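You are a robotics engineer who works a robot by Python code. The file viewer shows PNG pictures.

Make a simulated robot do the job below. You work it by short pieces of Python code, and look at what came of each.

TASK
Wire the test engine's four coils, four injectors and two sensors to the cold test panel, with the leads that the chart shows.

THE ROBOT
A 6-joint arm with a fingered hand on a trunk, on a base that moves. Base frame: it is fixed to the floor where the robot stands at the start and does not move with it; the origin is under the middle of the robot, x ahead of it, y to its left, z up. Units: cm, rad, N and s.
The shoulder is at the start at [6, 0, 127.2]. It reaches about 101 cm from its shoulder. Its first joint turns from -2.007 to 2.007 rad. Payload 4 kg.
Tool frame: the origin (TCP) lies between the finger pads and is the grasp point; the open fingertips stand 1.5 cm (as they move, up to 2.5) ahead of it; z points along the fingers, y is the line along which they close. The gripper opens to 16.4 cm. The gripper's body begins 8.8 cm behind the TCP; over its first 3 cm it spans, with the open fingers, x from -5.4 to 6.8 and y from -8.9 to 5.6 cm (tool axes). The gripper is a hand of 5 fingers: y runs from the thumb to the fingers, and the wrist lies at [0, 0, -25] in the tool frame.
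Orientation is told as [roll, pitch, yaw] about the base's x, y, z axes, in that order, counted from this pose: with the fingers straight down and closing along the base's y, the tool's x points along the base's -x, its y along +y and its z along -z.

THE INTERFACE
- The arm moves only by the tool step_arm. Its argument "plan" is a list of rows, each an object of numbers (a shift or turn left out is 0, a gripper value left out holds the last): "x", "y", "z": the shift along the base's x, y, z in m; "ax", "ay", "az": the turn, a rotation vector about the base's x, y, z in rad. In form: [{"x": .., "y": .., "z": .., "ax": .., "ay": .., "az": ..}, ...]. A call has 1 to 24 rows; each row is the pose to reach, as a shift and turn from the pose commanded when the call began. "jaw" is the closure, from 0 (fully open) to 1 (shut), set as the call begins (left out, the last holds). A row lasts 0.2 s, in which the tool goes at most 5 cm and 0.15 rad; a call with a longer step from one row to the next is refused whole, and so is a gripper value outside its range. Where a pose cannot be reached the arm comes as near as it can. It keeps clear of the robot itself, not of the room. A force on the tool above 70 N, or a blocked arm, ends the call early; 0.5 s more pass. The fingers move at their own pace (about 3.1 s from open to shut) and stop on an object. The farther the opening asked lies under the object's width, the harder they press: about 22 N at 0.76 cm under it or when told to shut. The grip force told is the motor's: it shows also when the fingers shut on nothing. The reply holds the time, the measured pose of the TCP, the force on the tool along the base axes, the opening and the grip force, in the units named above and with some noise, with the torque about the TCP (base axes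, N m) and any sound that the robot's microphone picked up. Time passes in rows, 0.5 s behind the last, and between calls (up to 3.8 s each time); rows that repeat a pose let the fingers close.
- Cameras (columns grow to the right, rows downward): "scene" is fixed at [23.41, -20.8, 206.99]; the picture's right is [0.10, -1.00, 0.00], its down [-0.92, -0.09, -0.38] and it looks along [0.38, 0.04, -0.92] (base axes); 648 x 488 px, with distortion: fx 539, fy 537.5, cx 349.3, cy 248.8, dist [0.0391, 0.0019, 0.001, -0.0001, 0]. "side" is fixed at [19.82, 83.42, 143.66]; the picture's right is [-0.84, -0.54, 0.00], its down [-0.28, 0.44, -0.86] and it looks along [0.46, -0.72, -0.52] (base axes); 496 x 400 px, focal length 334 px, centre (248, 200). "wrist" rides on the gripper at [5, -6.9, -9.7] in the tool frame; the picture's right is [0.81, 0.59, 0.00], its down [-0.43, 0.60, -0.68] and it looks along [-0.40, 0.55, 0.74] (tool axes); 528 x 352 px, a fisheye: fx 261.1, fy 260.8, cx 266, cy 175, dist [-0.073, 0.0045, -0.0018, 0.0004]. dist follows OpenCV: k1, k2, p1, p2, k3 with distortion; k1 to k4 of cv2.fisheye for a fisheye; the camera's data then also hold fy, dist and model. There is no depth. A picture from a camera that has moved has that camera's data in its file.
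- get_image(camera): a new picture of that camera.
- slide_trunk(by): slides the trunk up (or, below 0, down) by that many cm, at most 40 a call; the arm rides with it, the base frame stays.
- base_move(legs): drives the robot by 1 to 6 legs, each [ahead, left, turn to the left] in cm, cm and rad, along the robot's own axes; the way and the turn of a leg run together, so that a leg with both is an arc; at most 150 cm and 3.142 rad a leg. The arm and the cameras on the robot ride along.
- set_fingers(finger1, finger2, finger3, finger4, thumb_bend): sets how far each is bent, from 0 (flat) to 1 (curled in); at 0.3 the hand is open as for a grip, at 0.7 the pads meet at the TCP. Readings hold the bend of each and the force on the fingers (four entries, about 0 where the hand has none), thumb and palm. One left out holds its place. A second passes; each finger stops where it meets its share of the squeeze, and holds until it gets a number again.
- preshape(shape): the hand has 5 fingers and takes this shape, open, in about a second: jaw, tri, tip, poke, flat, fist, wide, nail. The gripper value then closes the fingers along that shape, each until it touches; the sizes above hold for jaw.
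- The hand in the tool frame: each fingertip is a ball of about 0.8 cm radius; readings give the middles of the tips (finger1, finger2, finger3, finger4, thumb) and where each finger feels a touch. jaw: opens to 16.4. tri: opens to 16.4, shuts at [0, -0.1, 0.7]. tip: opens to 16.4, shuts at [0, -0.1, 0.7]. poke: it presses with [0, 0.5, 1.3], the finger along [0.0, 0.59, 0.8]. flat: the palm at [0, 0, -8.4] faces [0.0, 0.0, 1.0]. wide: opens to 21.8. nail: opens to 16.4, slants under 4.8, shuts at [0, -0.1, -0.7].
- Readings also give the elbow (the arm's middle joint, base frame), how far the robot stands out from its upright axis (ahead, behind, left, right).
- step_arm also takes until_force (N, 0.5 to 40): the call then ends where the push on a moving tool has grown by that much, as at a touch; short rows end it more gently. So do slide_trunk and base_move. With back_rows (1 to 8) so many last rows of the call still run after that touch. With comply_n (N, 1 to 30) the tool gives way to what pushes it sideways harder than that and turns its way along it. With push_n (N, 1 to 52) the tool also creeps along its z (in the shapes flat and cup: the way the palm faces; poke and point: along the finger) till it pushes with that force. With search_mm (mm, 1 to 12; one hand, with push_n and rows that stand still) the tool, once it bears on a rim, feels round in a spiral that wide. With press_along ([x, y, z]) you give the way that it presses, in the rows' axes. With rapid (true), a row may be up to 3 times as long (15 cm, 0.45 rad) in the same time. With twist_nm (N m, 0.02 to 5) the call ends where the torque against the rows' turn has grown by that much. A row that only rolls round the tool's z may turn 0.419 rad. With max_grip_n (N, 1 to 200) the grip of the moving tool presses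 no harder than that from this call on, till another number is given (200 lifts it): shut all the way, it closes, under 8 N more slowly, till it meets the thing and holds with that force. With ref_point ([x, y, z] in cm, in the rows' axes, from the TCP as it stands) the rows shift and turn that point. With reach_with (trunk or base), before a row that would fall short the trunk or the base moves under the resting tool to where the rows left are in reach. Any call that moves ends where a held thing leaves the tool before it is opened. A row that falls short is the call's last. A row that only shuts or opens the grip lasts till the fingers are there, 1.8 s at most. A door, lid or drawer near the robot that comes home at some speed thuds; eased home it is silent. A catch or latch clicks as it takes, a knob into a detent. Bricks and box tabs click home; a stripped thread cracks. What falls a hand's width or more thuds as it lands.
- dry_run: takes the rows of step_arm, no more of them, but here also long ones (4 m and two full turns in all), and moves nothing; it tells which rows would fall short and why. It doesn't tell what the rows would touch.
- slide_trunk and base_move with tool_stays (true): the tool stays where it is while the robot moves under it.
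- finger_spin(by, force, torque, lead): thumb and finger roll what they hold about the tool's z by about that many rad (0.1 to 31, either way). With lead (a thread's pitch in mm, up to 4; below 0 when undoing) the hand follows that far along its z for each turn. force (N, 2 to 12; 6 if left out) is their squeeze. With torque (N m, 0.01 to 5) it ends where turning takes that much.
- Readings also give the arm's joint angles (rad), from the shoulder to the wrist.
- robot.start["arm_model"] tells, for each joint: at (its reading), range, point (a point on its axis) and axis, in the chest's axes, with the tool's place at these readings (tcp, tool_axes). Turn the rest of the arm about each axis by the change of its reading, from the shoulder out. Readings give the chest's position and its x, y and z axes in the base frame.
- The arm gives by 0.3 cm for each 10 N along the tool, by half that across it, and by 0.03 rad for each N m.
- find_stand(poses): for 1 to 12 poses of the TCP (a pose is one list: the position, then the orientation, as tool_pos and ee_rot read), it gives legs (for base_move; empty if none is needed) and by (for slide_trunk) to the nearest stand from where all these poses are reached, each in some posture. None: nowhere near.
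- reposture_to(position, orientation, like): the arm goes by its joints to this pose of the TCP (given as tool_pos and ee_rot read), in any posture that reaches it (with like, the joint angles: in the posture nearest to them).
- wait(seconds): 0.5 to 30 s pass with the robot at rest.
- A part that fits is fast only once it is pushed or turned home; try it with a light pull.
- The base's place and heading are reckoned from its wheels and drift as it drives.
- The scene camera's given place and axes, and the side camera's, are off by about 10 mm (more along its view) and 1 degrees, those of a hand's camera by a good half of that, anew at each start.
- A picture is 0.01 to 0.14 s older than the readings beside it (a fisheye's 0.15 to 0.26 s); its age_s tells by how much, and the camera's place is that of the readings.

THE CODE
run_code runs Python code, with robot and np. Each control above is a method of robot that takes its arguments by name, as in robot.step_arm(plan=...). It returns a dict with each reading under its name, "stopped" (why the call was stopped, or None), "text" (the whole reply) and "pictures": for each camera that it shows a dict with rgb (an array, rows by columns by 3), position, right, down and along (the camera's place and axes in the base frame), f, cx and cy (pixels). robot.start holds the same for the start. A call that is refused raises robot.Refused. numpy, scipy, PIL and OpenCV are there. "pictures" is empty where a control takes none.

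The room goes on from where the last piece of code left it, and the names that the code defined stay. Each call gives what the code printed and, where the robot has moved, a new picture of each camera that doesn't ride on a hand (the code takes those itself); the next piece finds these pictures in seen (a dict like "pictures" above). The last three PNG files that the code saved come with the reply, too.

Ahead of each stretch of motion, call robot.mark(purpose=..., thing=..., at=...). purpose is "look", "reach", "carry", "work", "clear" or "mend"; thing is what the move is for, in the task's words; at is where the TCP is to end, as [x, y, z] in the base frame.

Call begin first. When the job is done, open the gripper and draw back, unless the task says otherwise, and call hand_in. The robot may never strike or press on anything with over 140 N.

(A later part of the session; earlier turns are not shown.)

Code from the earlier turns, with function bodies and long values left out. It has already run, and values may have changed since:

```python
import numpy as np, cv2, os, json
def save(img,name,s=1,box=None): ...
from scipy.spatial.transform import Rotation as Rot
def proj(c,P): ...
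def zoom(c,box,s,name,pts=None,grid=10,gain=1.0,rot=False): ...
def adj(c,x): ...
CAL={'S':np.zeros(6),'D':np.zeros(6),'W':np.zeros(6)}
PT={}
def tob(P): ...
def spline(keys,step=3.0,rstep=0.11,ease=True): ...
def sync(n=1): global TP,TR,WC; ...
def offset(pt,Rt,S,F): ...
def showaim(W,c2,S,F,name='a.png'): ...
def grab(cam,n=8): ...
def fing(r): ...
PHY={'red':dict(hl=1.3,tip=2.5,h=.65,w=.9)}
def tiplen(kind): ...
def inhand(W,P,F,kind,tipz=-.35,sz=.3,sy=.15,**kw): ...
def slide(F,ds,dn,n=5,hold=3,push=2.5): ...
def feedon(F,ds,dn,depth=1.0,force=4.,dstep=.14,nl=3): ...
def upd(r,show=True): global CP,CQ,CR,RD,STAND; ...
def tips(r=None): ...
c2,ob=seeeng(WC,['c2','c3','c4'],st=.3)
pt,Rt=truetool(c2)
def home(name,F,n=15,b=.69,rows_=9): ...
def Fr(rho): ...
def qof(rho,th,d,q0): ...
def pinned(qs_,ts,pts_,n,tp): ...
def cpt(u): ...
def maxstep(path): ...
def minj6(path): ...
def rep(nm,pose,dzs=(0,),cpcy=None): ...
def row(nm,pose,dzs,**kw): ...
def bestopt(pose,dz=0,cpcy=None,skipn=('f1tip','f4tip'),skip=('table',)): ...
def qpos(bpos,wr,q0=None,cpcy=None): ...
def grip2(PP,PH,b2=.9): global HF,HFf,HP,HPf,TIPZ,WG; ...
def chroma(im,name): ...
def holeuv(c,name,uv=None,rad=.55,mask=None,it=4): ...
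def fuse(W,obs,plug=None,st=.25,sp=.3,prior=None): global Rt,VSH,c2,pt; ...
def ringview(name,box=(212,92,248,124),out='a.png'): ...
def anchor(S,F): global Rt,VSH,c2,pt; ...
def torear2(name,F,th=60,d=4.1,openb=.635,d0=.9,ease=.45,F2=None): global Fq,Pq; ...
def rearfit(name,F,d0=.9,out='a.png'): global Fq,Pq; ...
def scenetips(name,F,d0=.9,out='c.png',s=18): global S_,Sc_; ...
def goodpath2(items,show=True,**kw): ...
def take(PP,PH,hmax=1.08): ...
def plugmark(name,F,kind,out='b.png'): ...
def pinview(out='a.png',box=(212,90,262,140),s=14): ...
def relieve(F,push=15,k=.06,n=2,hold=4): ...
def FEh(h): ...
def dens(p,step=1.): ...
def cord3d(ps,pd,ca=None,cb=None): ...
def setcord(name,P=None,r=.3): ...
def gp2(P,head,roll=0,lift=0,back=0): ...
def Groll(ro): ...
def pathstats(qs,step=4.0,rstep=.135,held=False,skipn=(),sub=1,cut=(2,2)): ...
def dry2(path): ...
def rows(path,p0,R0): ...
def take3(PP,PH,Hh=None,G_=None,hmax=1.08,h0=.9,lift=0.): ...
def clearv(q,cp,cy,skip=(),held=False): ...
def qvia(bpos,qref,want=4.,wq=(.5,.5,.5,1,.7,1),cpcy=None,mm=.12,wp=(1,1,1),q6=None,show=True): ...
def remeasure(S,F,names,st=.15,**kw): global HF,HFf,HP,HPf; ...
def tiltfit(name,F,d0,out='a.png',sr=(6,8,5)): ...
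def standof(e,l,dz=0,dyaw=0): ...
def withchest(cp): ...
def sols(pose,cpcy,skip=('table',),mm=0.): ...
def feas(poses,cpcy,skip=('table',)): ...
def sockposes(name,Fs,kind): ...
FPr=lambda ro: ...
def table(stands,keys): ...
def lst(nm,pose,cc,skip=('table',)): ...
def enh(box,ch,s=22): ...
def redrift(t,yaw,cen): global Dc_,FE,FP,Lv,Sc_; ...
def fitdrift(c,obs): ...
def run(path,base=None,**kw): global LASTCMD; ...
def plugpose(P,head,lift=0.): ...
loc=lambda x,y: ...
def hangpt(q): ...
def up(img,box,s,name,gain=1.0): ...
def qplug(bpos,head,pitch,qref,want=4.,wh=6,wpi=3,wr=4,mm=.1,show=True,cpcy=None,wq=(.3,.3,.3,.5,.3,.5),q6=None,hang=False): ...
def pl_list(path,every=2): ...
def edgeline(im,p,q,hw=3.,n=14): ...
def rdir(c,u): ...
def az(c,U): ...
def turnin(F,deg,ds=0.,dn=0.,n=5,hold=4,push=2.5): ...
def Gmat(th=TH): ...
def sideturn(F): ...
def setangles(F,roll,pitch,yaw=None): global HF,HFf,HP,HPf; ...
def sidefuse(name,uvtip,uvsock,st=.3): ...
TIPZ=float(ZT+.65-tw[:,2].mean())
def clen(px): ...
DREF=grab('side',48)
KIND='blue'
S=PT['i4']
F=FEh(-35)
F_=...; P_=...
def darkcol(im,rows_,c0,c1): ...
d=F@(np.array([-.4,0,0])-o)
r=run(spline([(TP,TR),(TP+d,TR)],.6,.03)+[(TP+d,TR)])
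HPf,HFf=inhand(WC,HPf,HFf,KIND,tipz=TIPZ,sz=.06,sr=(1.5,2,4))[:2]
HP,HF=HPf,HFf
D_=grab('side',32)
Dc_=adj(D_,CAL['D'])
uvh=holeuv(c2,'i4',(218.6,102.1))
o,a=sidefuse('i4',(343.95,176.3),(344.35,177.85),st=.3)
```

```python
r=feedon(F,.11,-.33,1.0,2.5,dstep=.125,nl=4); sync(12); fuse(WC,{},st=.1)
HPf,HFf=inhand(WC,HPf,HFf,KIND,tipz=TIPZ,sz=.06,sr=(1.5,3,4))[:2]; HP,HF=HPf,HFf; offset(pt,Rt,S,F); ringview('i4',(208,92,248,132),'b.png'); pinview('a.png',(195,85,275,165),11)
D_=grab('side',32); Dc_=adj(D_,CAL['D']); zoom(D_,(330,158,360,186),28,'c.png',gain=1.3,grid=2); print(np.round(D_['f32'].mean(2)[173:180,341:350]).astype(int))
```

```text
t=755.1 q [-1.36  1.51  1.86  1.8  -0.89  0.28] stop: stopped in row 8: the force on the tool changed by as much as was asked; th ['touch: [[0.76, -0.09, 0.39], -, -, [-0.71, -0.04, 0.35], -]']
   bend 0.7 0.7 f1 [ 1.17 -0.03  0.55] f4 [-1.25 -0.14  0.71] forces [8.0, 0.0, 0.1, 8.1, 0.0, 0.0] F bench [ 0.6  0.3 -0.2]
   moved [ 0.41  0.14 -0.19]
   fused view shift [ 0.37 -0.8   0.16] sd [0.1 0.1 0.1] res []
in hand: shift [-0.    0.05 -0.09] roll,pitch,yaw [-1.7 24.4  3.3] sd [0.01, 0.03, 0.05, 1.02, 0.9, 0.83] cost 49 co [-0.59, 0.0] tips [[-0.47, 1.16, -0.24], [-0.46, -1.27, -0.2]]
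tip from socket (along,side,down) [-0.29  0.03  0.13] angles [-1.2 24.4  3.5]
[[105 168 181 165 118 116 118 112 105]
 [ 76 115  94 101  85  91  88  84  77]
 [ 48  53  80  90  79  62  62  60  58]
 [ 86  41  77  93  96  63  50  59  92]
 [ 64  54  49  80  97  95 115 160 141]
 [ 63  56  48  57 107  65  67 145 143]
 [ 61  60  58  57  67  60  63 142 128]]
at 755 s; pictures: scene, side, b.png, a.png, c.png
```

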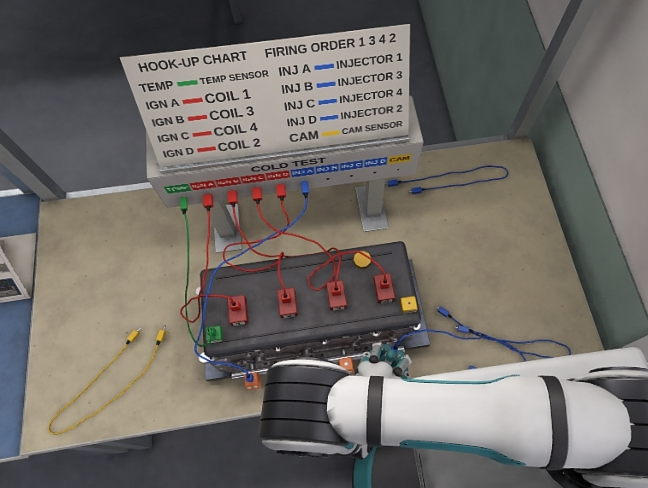

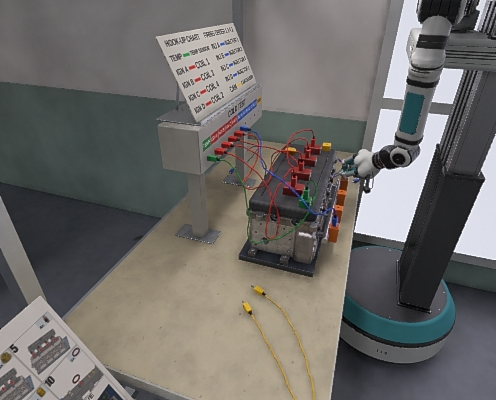

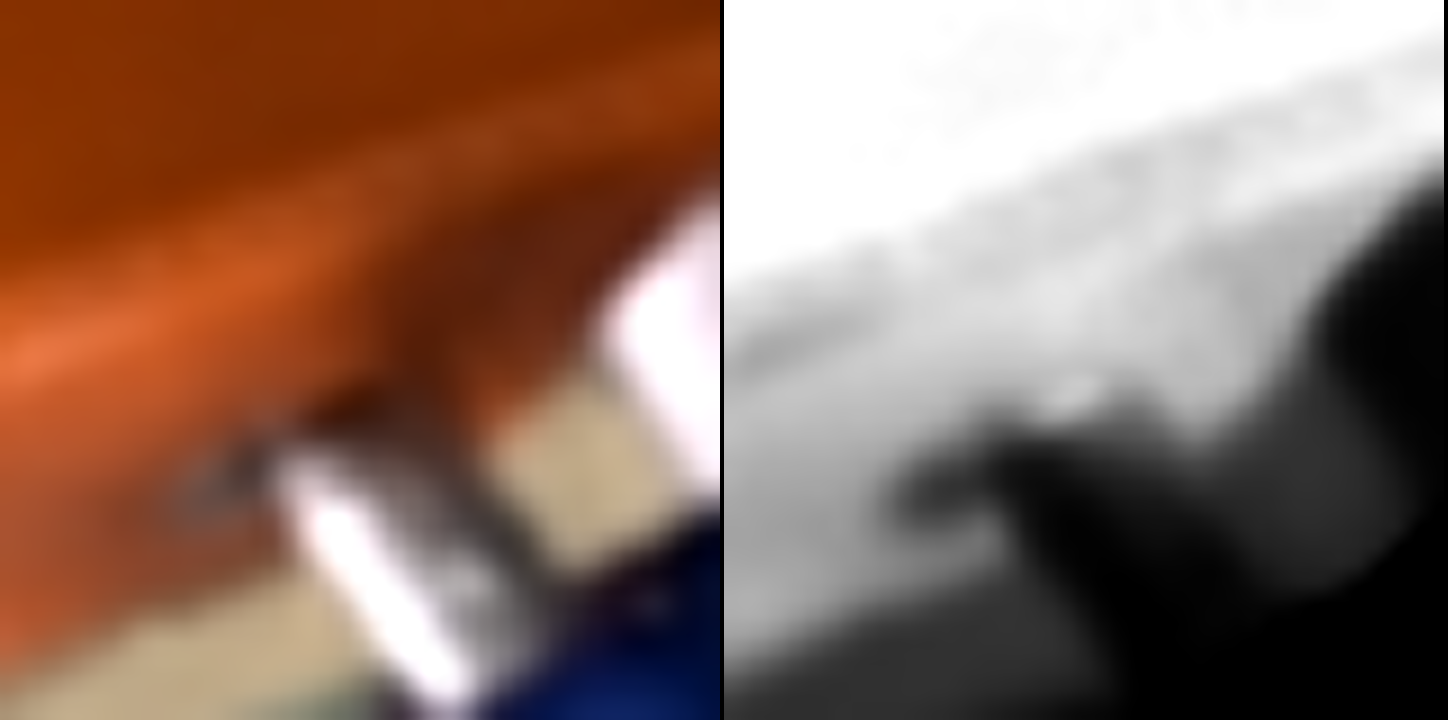

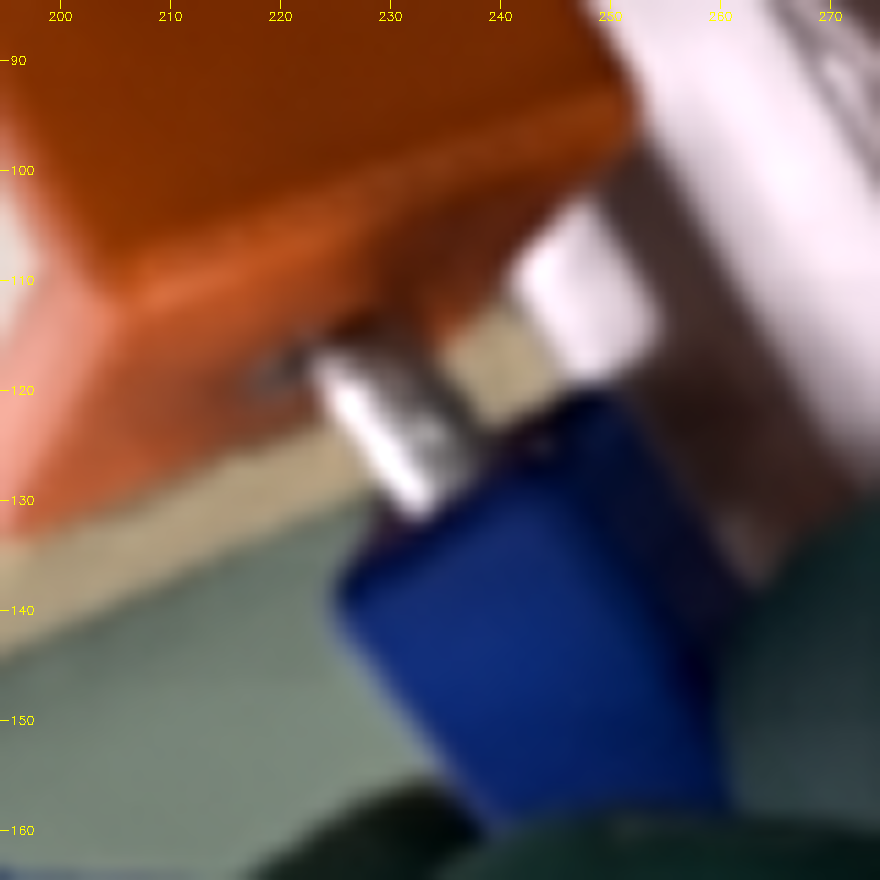

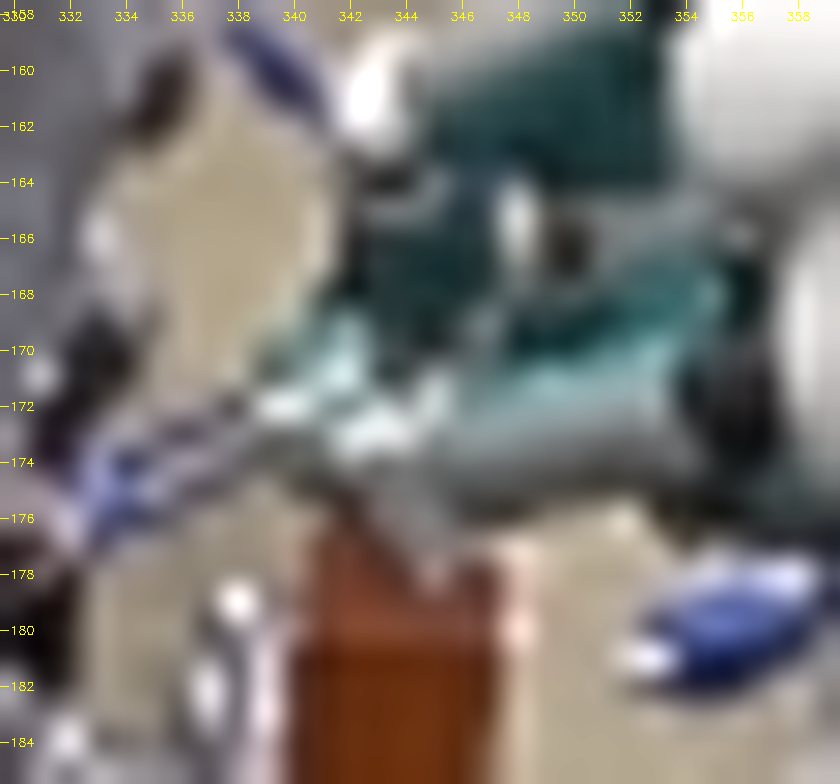

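```python
r=slide(F,-.2,-.15,n=3,hold=3,push=2.); sync(12); fuse(WC,{},st=.1)
HPf,HFf=inhand(WC,HPf,HFf,KIND,tipz=TIPZ,sz=.06,sr=(1.5,3,4))[:2]; HP,HF=HPf,HFf; offset(pt,Rt,S,F); ringview('i4',(208,92,248,132),'b.png'); pinview('a.png',(195,85,275,165),11)
```

```text
t=756.5 q [-1.36  1.51  1.86  1.8  -0.89  0.28] stop:  ['touch: [[0.68, -0.12, 0.39], -, -, [-0.68, -0.02, 0.4], -]']
   bend 0.7 0.7 f1 [ 1.28 -0.07  0.56] f4 [-1.25 -0.14  0.71] forces [7.9, 0.1, 0.0, 8.0, 0.0, 0.0] F bench [ 0.6 -0.2  1.7]
   moved [ 0.15 -0.07 -0.17]
   fused view shift [ 0.37 -0.8   0.16] sd [0.1 0.1 0.1] res []
in hand: shift [-0.05  0.08 -0.05] roll,pitch,yaw [-1.6 23.1  4.5] sd [0.01, 0.03, 0.05, 1.11, 0.94, 0.83] cost 50 co [-0.59, 0.0] tips [[-0.35, 1.24, -0.23], [-0.43, -1.29, -0.21]]
tip from socket (along,side,down) [-0.17  0.04  0.04] angles [-1.2 23.3  4.6]
at 757 s; pictures: scene, side, b.png, a.png
```

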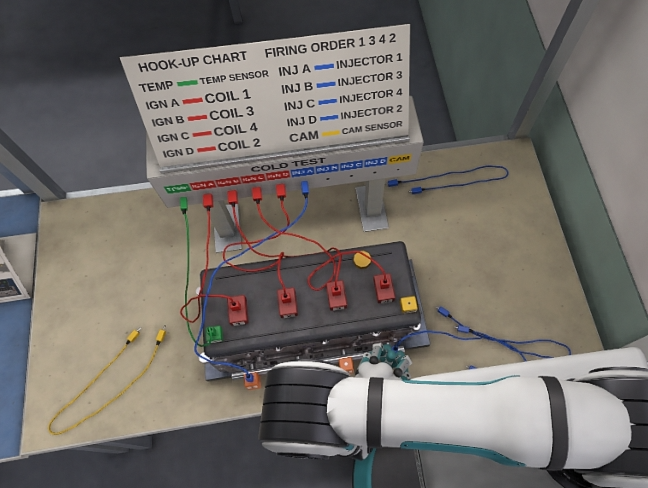

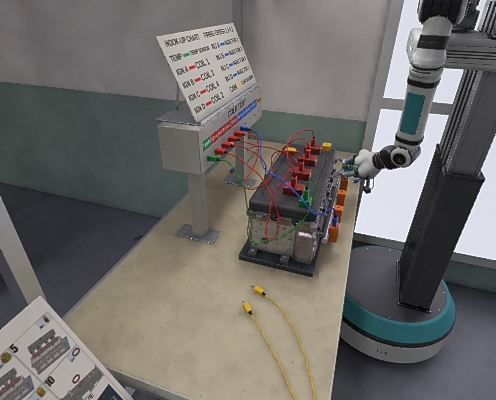

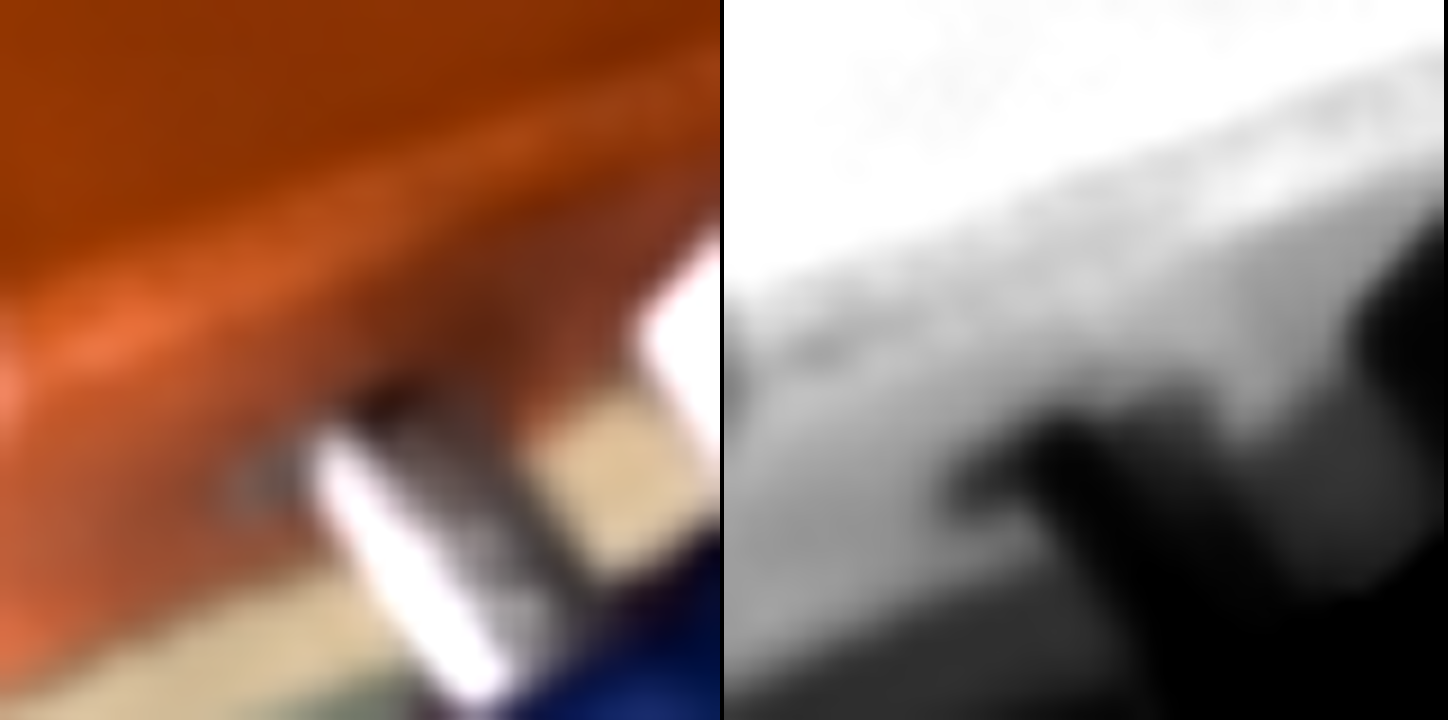

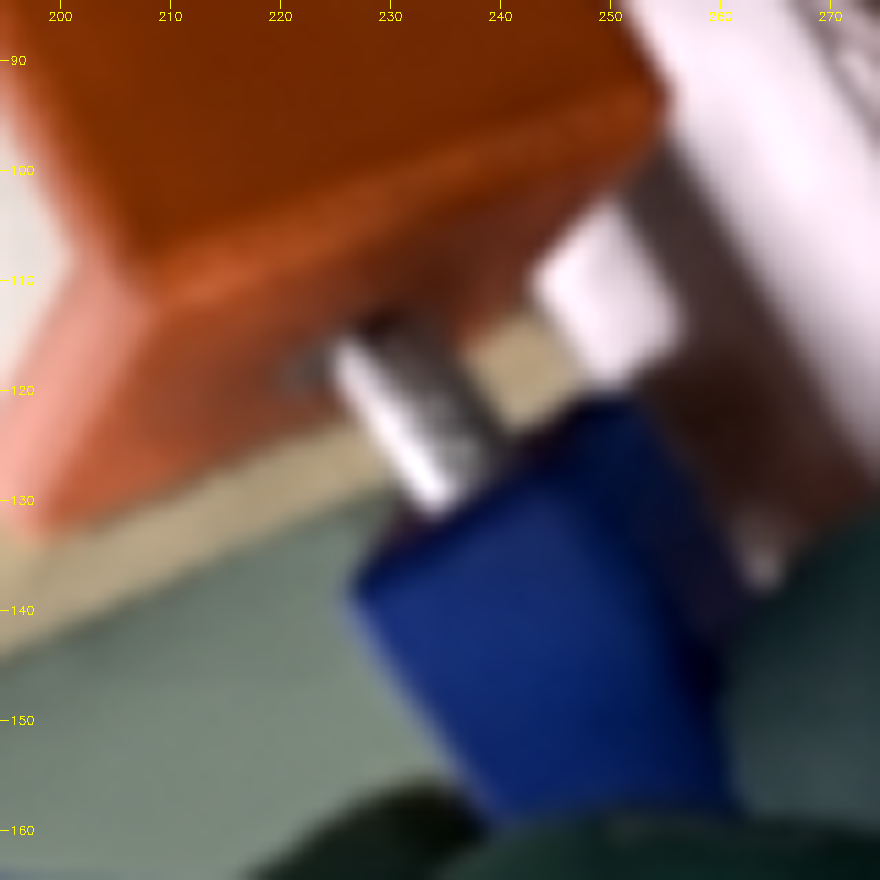

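```python
r=slide(F,-.08,-1.0,n=6,hold=3,push=2.5); sync(12); fuse(WC,{},st=.1)
F0=HF@Rot.from_euler('y',-19,degrees=True).as_matrix(); piv=tips().mean(0); P0=piv+F0@[.38,0,.2]
HPf,HFf=inhand(WC,P0,F0,KIND,tipz=TIPZ,sz=.06,sr=(1.5,6,4))[:2]; HP,HF=HPf,HFf; offset(pt,Rt,S,F); ringview('i4',(218,90,258,130),'b.png'); pinview('a.png',(200,85,280,165),11)
```

```text
t=758.5 q [-1.4   1.51  1.85  1.84 -0.88  0.27] stop:  ['touch: [[0.71, -0.01, 0.33], -, -, [-0.66, 0.05, 0.45], -]']
   bend 0.7 0.7 f1 [ 1.28 -0.07  0.56] f4 [-1.25 -0.14  0.71] forces [7.5, 0.1, 0.0, 7.3, 0.0, 0.1] F bench [ 0.7 -0.8  1.3]
   moved [ 0.02 -0.27 -1.03]
   fused view shift [ 0.37 -0.8   0.16] sd [0.1 0.1 0.1] res []
in hand: shift [-0.23  0.1   0.15] roll,pitch,yaw [ 0.5 -1.7  3.9] sd [0.01, 0.03, 0.05, 1.18, 2.11, 1.08] cost 54 co [-0.09, 0.0] tips [[-0.26, 1.19, -0.3], [-0.29, -1.34, -0.19]]
tip from socket (along,side,down) [-0.15 -0.22  0.17] angles [ 1.  -1.6  4. ]
at 759 s; pictures: scene, side, b.png, a.png
```

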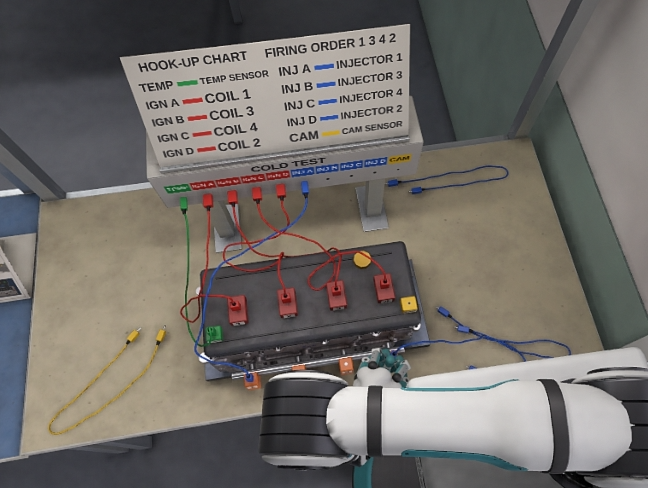

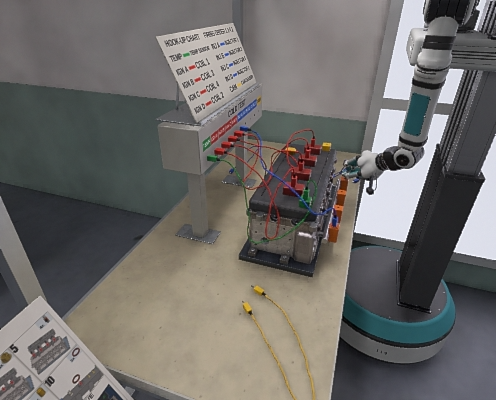

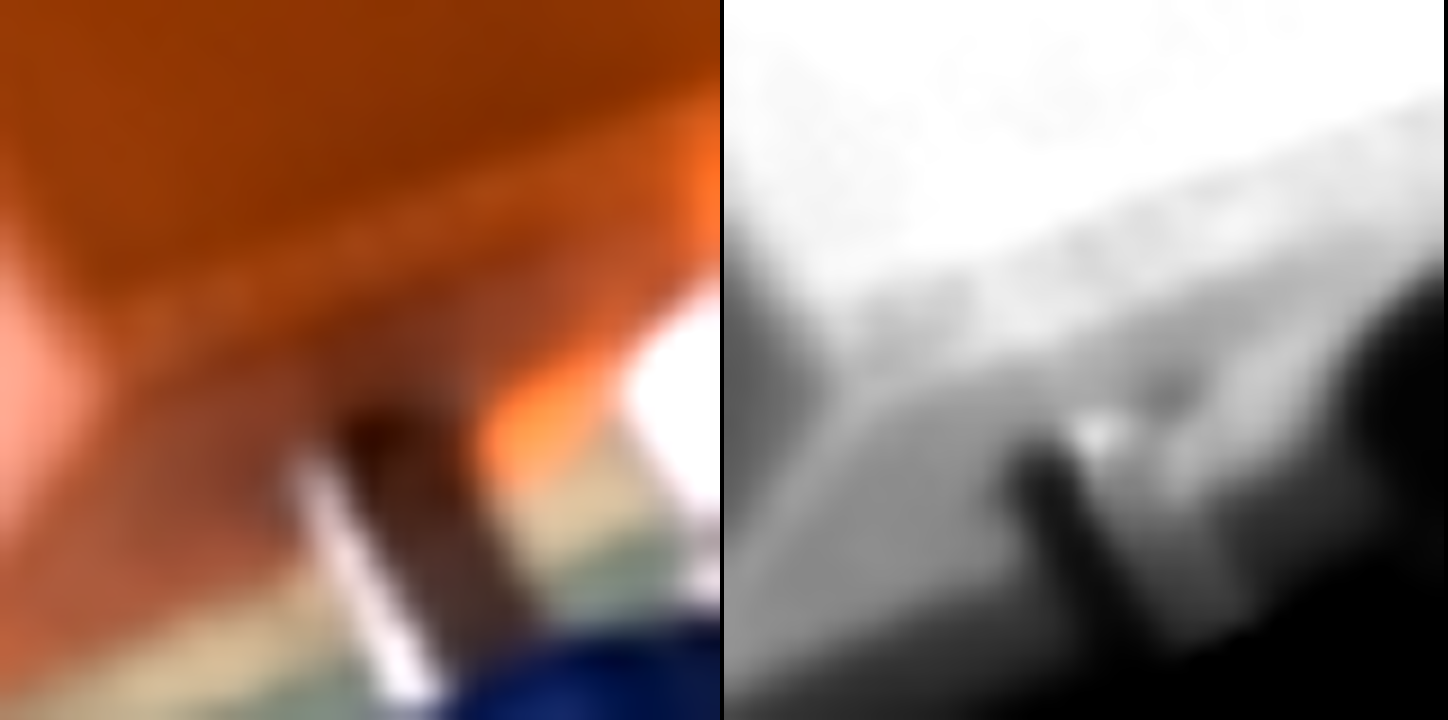

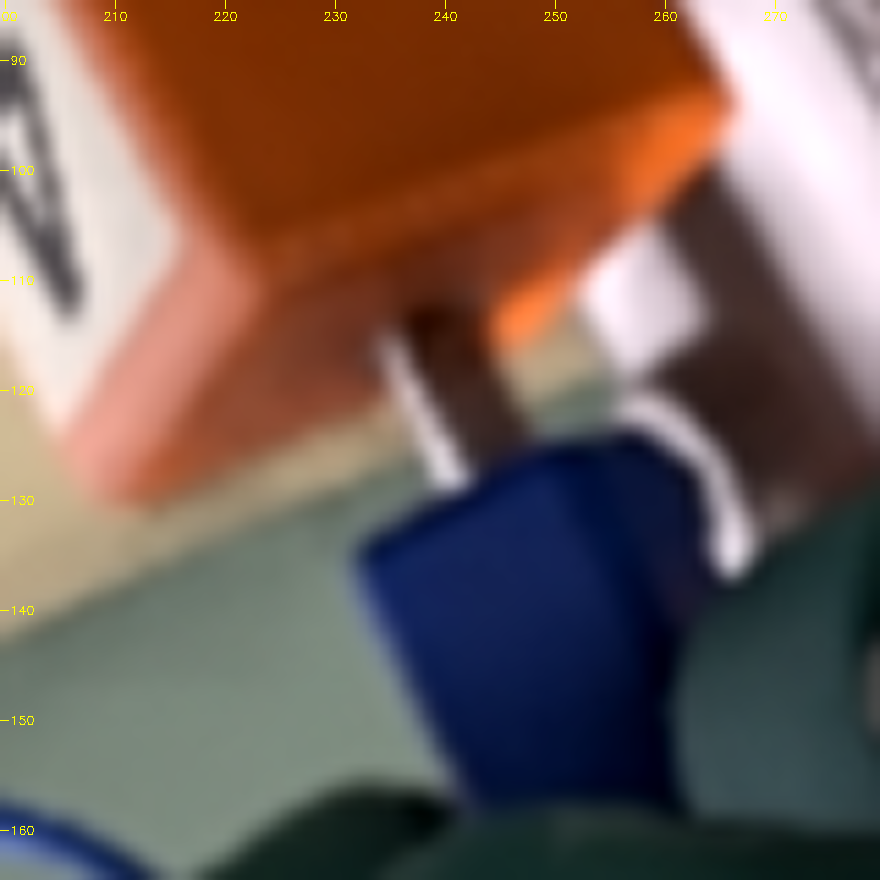

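```python
import inspect
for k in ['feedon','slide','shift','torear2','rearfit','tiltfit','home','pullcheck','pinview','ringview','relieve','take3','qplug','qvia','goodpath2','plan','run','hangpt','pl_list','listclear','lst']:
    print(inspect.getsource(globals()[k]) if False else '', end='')
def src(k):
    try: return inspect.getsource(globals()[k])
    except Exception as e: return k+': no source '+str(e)
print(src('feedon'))
```

```text
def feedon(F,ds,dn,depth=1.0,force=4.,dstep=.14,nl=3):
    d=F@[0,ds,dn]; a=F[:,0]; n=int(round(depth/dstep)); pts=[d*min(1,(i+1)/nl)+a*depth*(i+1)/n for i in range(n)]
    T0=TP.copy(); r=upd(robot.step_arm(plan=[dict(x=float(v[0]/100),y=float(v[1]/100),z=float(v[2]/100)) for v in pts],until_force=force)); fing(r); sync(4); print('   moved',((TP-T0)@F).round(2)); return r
at 759 s; pictures: none, as the robot has not moved
```

```python
sync(6); pinview('a.png')
S_=grab('scene',4); D_=grab('side',4); Sc_=adj(S_,CAL['S']); Dc_=adj(D_,CAL['D'])
save(S_['rgb'],'b.png',2); save(D_['rgb'],'c.png',2)
print(tob(TP),CQ)
```

```text
[-37.46 -15.73  88.36] [-1.4   1.51  1.85  1.84 -0.88  0.27]
at 759 s; pictures: a.png, b.png, c.png
```

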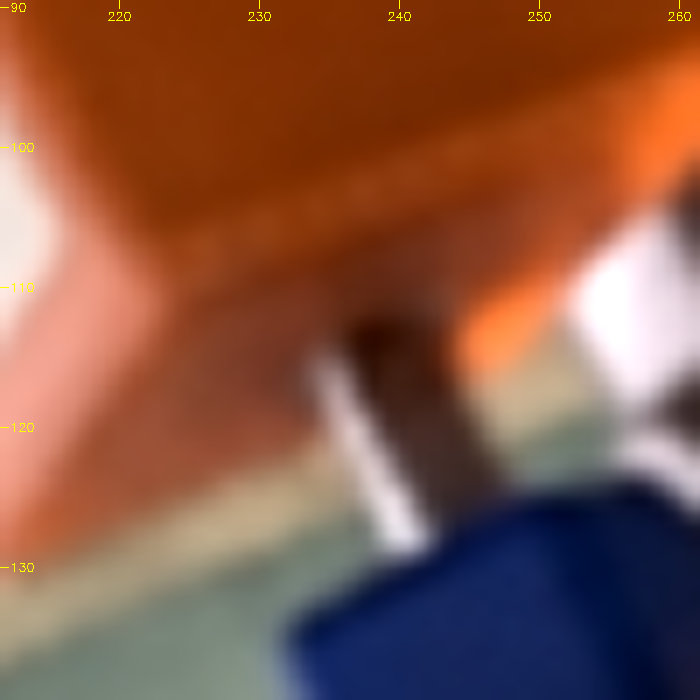

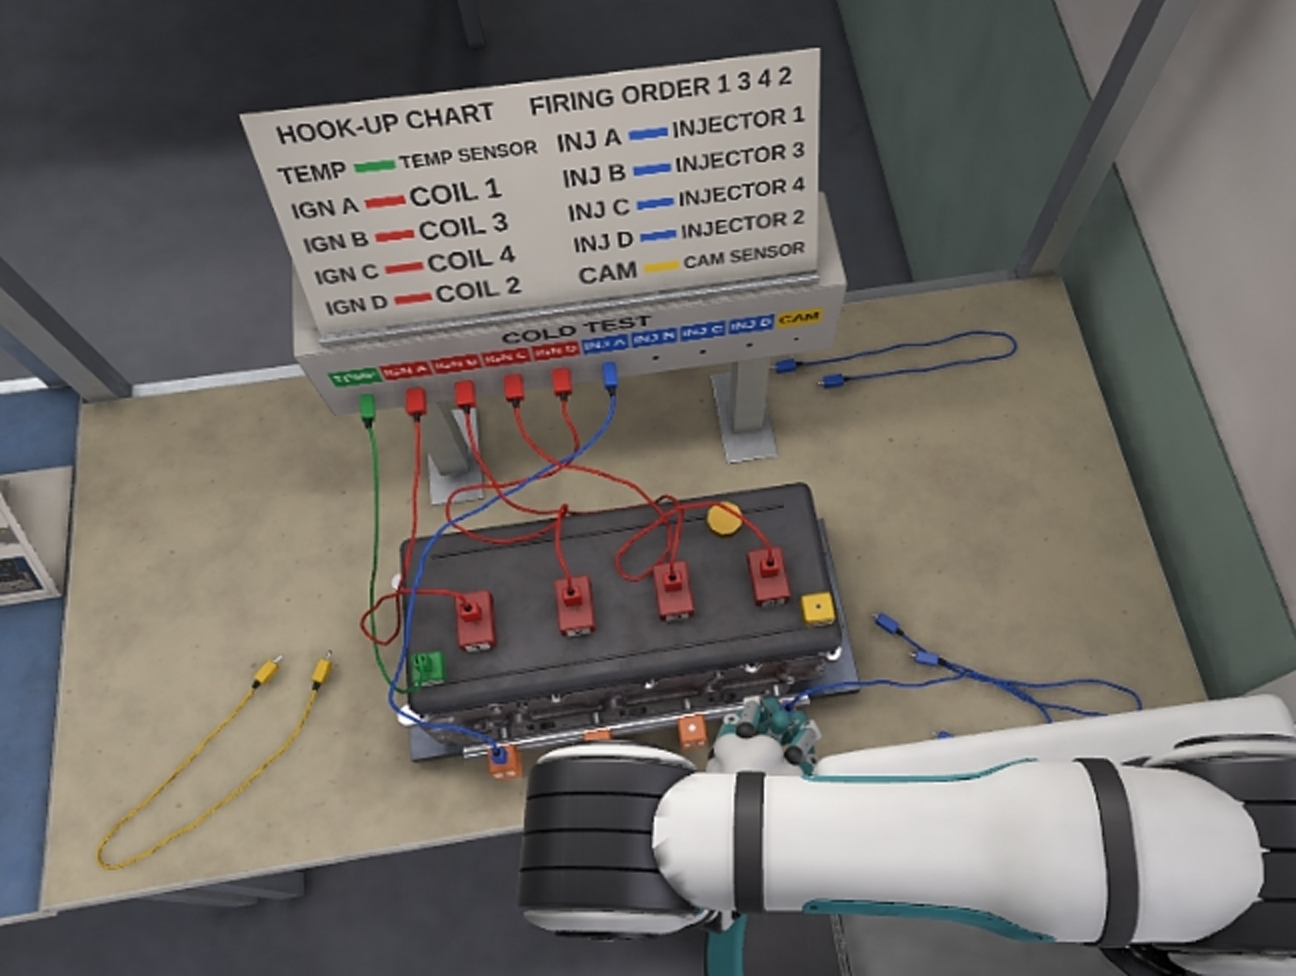

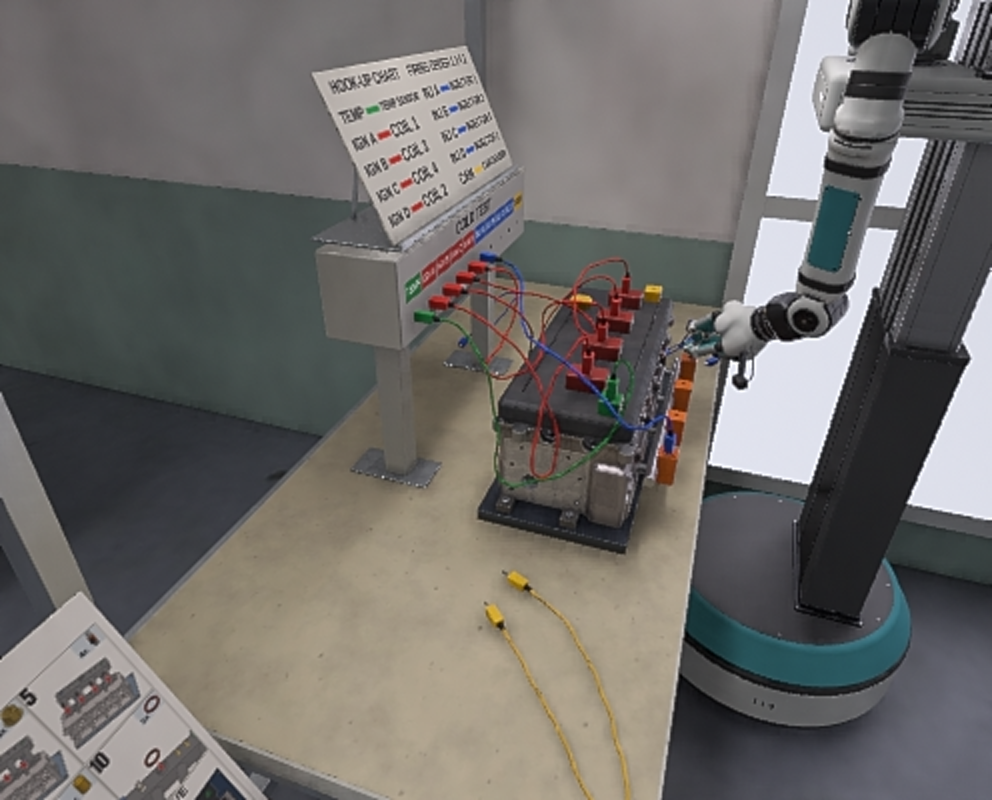

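```python
robot.mark(purpose='carry',thing='blue plug into injector 4',at=(TP+F[:,0]*.9).round(1).tolist())
r=feedon(F,.15,0,1.0,4.5,nl=5); print(np.array(RD['wrist_force'])@F); sync(6); pinview('a.png')
```

```text
t=760.7 q [-1.4   1.52  1.83  1.85 -0.88  0.26] stop: stopped in row 6: the force on the tool changed by as much as was asked; th ['touch: [[0.77, 0.04, 0.31], -, -, [-0.61, 0.1, 0.29], -]']
   bend 0.7 0.7 f1 [ 1.28 -0.07  0.56] f4 [-1.21  0.07  0.64] forces [7.6, 0.0, 0.1, 8.2, 0.0, 0.0] F bench [ 0.1 -0.9  2.2]
   moved [ 0.45  0.34 -0.01]
[-2.2  -0.73  0.61]
at 761 s; pictures: scene, side, a.png
```

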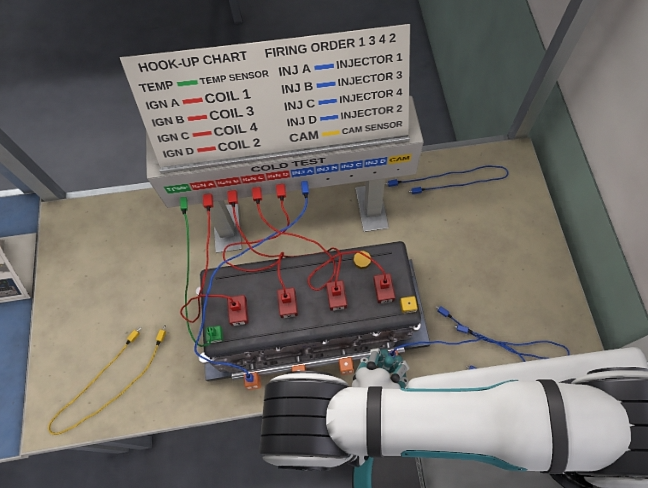

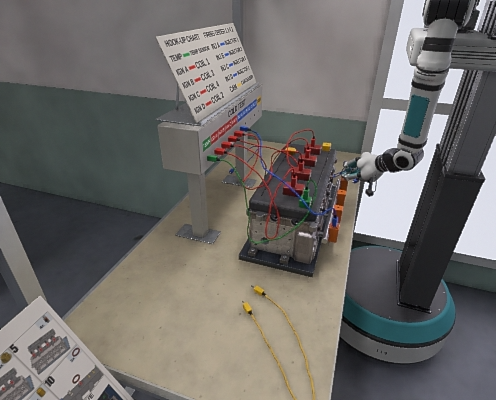

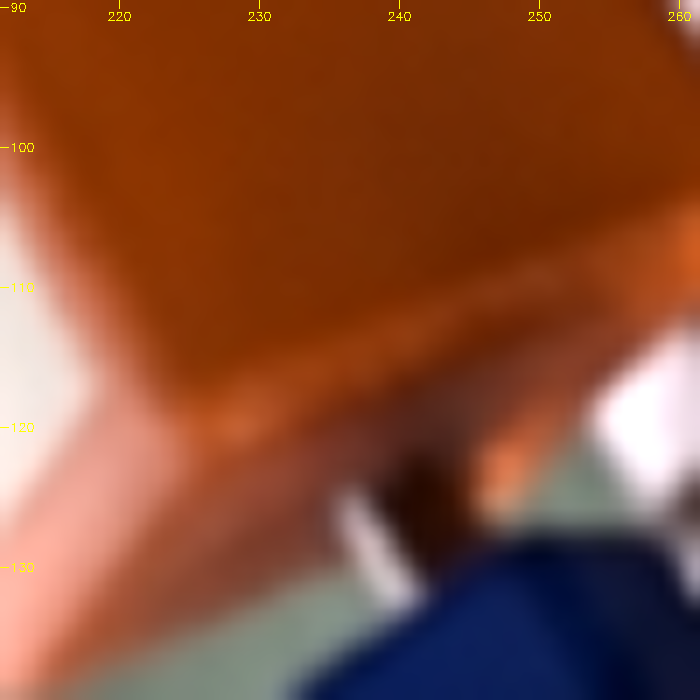

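```python
fuse(WC,{},st=.1); x,back,tipc=tiltfit('i4',F,.45,'a.png')
print(offset(pt,Rt,PT['i4'],F)); print(tiplen(KIND),PHY[KIND]); save(WC['rgb'],'b.png',2)
```

```text
fused view shift [ 0.37 -0.8   0.16] sd [0.1 0.1 0.1] res []
   depth 0.11 off [-0.01  0.  ] angles [5.2 0.3 0.7] sd [0.02 0.02 0.03 1.65 1.76 1.12] cost 42 back [-3.44 -0.05  0.02] tips mid [-2.31 -0.11 -0.13]
tip from socket (along,side,down) [0.3  0.11 0.16] angles [ 1.1 -1.7  4.1]
(array([0.3 , 0.11, 0.16]), array([ 1.11, -1.68,  4.06]))
2.25 {'hl': 1.3, 'tip': 2.25, 'h': 0.65, 'w': 0.65}
at 761 s; pictures: a.png, b.png
```

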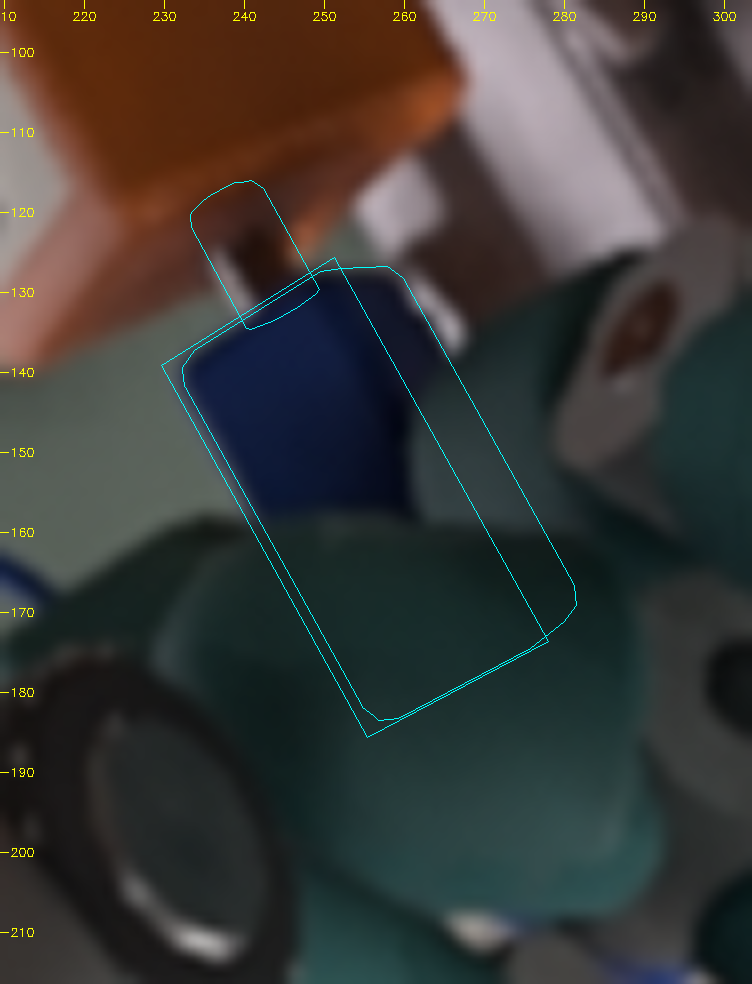

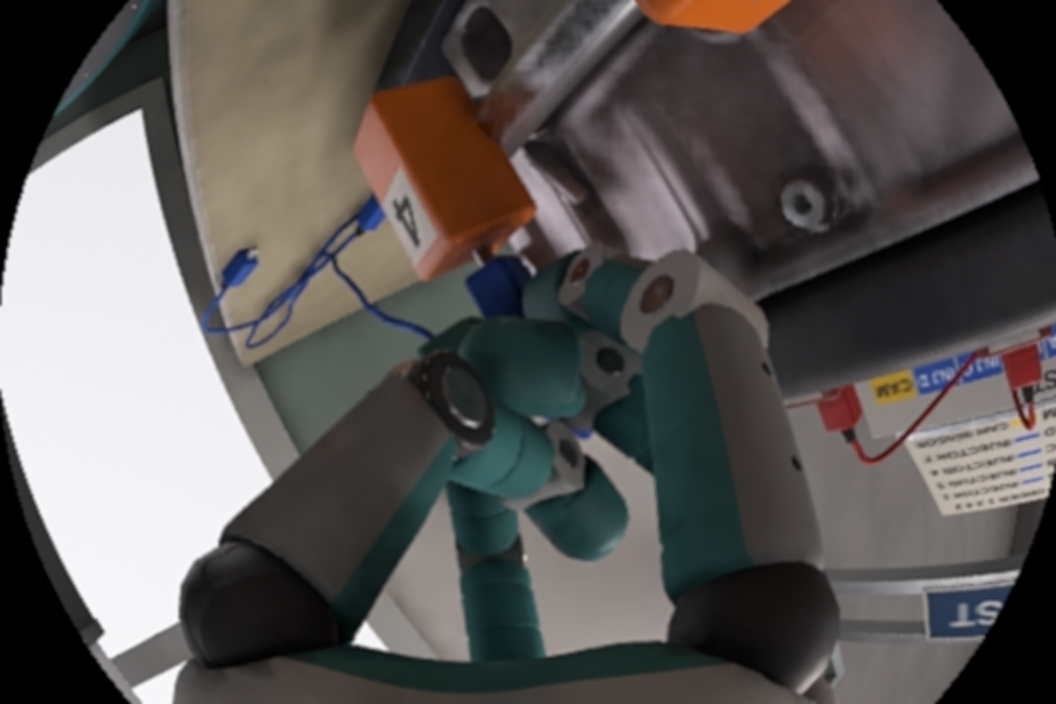

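```python
VSH=np.array([.37,-.8,-.03]); fuse(WC,{},st=.1)
x,back,tipc=tiltfit('i4',F,.3,'a.png')
r=torear2('i4',F,th=60,d=4.05,openb=.645,d0=.3,ease=0)
fuse(WC,{},st=.1); x,back,tipc=tiltfit('i4',F,.3,'a.png'); save(WC['rgb'],'b.png',2)
```

```text
fused view shift [ 0.37 -0.8  -0.03] sd [0.1 0.1 0.1] res []
   depth 0.30 off [-0.01  0.  ] angles [ 5.1 -0.2  0.5] sd [0.02 0.02 0.03 1.65 1.78 1.14] cost 41 back [-3.25 -0.04 -0.01] tips mid [-2.12 -0.11 -0.13]
t=762.0 q [-1.4   1.52  1.83  1.85 -0.88  0.26] stop:  
   bend 0.64 0.64 f1 [ 1.88 -0.55  0.92] f4 [-2.01 -0.66  0.97] forces [0.1, 0.0, 0.0, 0.1, 0.1, 0.1] F bench [-0.3 -0.1  0.4]
   fused view shift [ 0.37 -0.8  -0.03] sd [0.1 0.1 0.1] res []
rows 4 margin 0.42 dq 0.17 q end [-1.12  1.25  2.15  1.28 -0.54  0.51] min clear [(1.7, 'i4', 'f4tip', 0), (2.3, 'engine', 'f2pip', 3)] end (2.3, 'engine', 'f2pip', 3)
t=763.4 q [-1.12  1.25  2.15  1.27 -0.54  0.51] stop:  
   err [ 0.08 -0.12  0.05] [-0.13  0.15  0.09] bench [-36.8  -15.7   90.59]
   bend 0.64 0.64 f1 [ 1.96 -0.68  1.04] f4 [-2.01 -0.66  0.97] forces [0.1, 0.1, 0.0, 0.0, 0.1, 0.1] F bench [-0.4 -0.9  0.4]
   fused view shift [ 0.37 -0.8  -0.03] sd [0.1 0.1 0.1] res []
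   depth 0.14 off [-0.1   0.02] angles [7.9 5.6 5.2] sd [0.02 0.02 0.02 0.86 0.73 0.4 ] cost 30 back [-3.38 -0.43  0.33] tips mid [-3.94 -0.11 -0.16]
at 763 s; pictures: scene, side, a.png, b.png
```

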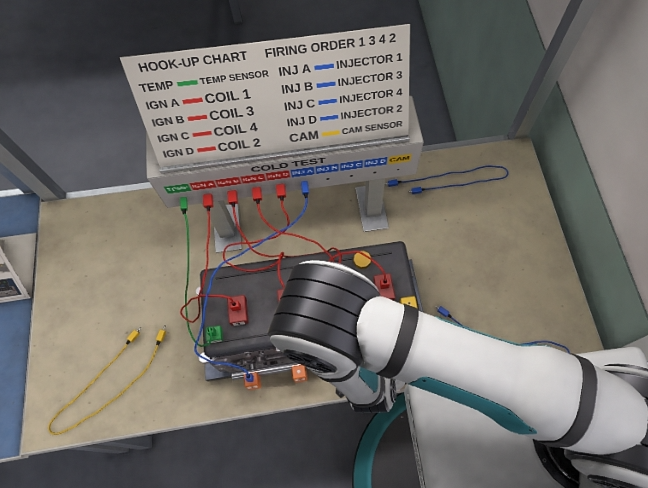

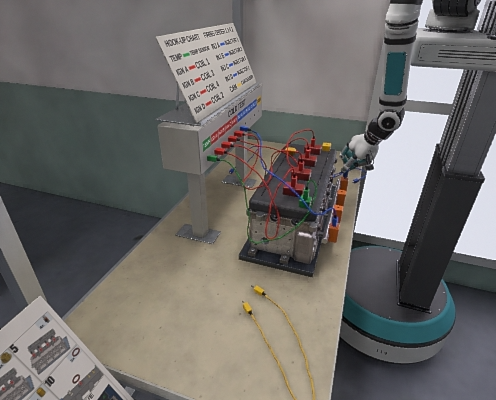

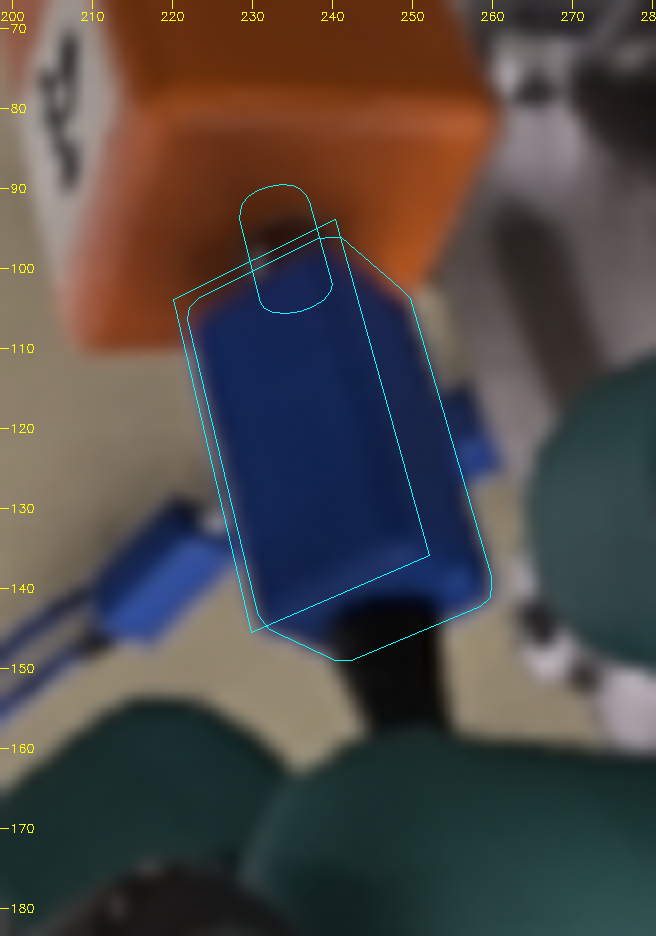

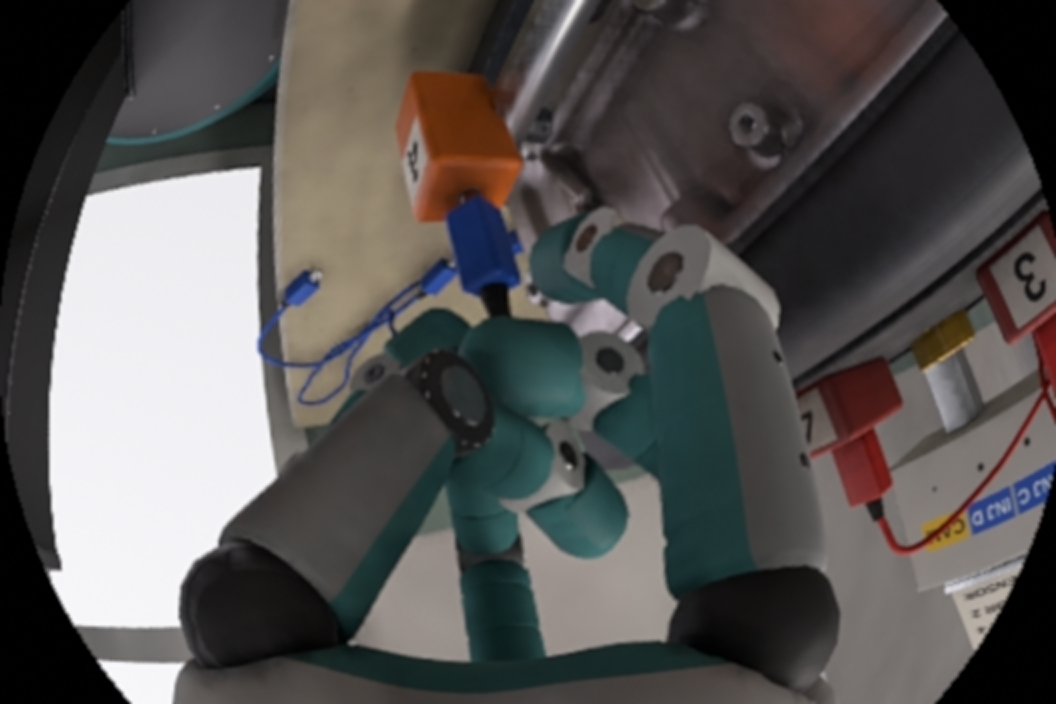

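```python
v=rearfit('i4',F,.3,'a.png')
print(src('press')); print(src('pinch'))
```

```text
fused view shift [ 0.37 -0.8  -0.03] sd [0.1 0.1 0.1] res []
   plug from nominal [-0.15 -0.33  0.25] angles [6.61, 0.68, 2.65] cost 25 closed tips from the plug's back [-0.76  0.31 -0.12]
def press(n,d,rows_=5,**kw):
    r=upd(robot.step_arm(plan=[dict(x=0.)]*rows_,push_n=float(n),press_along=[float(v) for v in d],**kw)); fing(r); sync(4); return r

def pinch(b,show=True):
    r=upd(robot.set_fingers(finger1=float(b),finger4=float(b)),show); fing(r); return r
at 763 s; pictures: a.png
```

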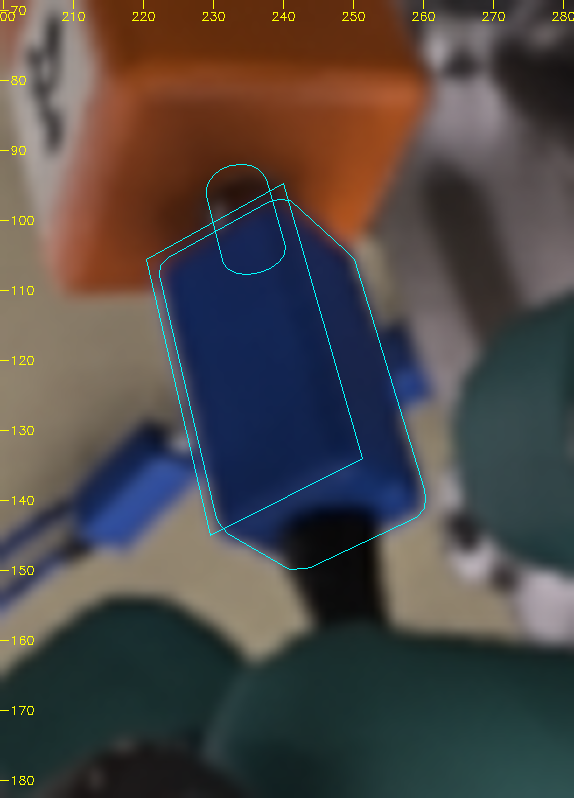

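```python
ok=home('i4',F,n=18,b=.705); print(ok,[l for l in RD['text'].split('\n') if 'heard' in l or 'sound' in l]); sync(6); pinview('a.png',box=(205,75,275,160),s=9)
```

```text
t=764.4 q [-1.12  1.25  2.15  1.27 -0.54  0.51] stop:  
   bend 0.69 0.7 f1 [ 0.8  -0.28  0.99] f4 [-0.81 -0.27  1.  ] forces [0.0, 0.1, 0.1, 0.2, 0.0, 0.0] F bench [-0.1 -0.  -0.3]
t=766.7 q [-1.12  1.27  2.13  1.28 -0.55  0.51] stop:  ['touch: [[0.74, -0.25, 1.42], -, -, [-0.16, -0.21, 1.32], -]']
   bend 0.69 0.72 f1 [ 0.93 -0.01  1.01] f4 [-0.62  0.05  0.7 ] forces [4.5, 0.1, 0.0, 14.3, 0.0, 0.0] F bench [-1.1  0.6 13.5]
   end force [-17.1  -0.4  -0.9]
False []
at 767 s; pictures: scene, side, a.png
```

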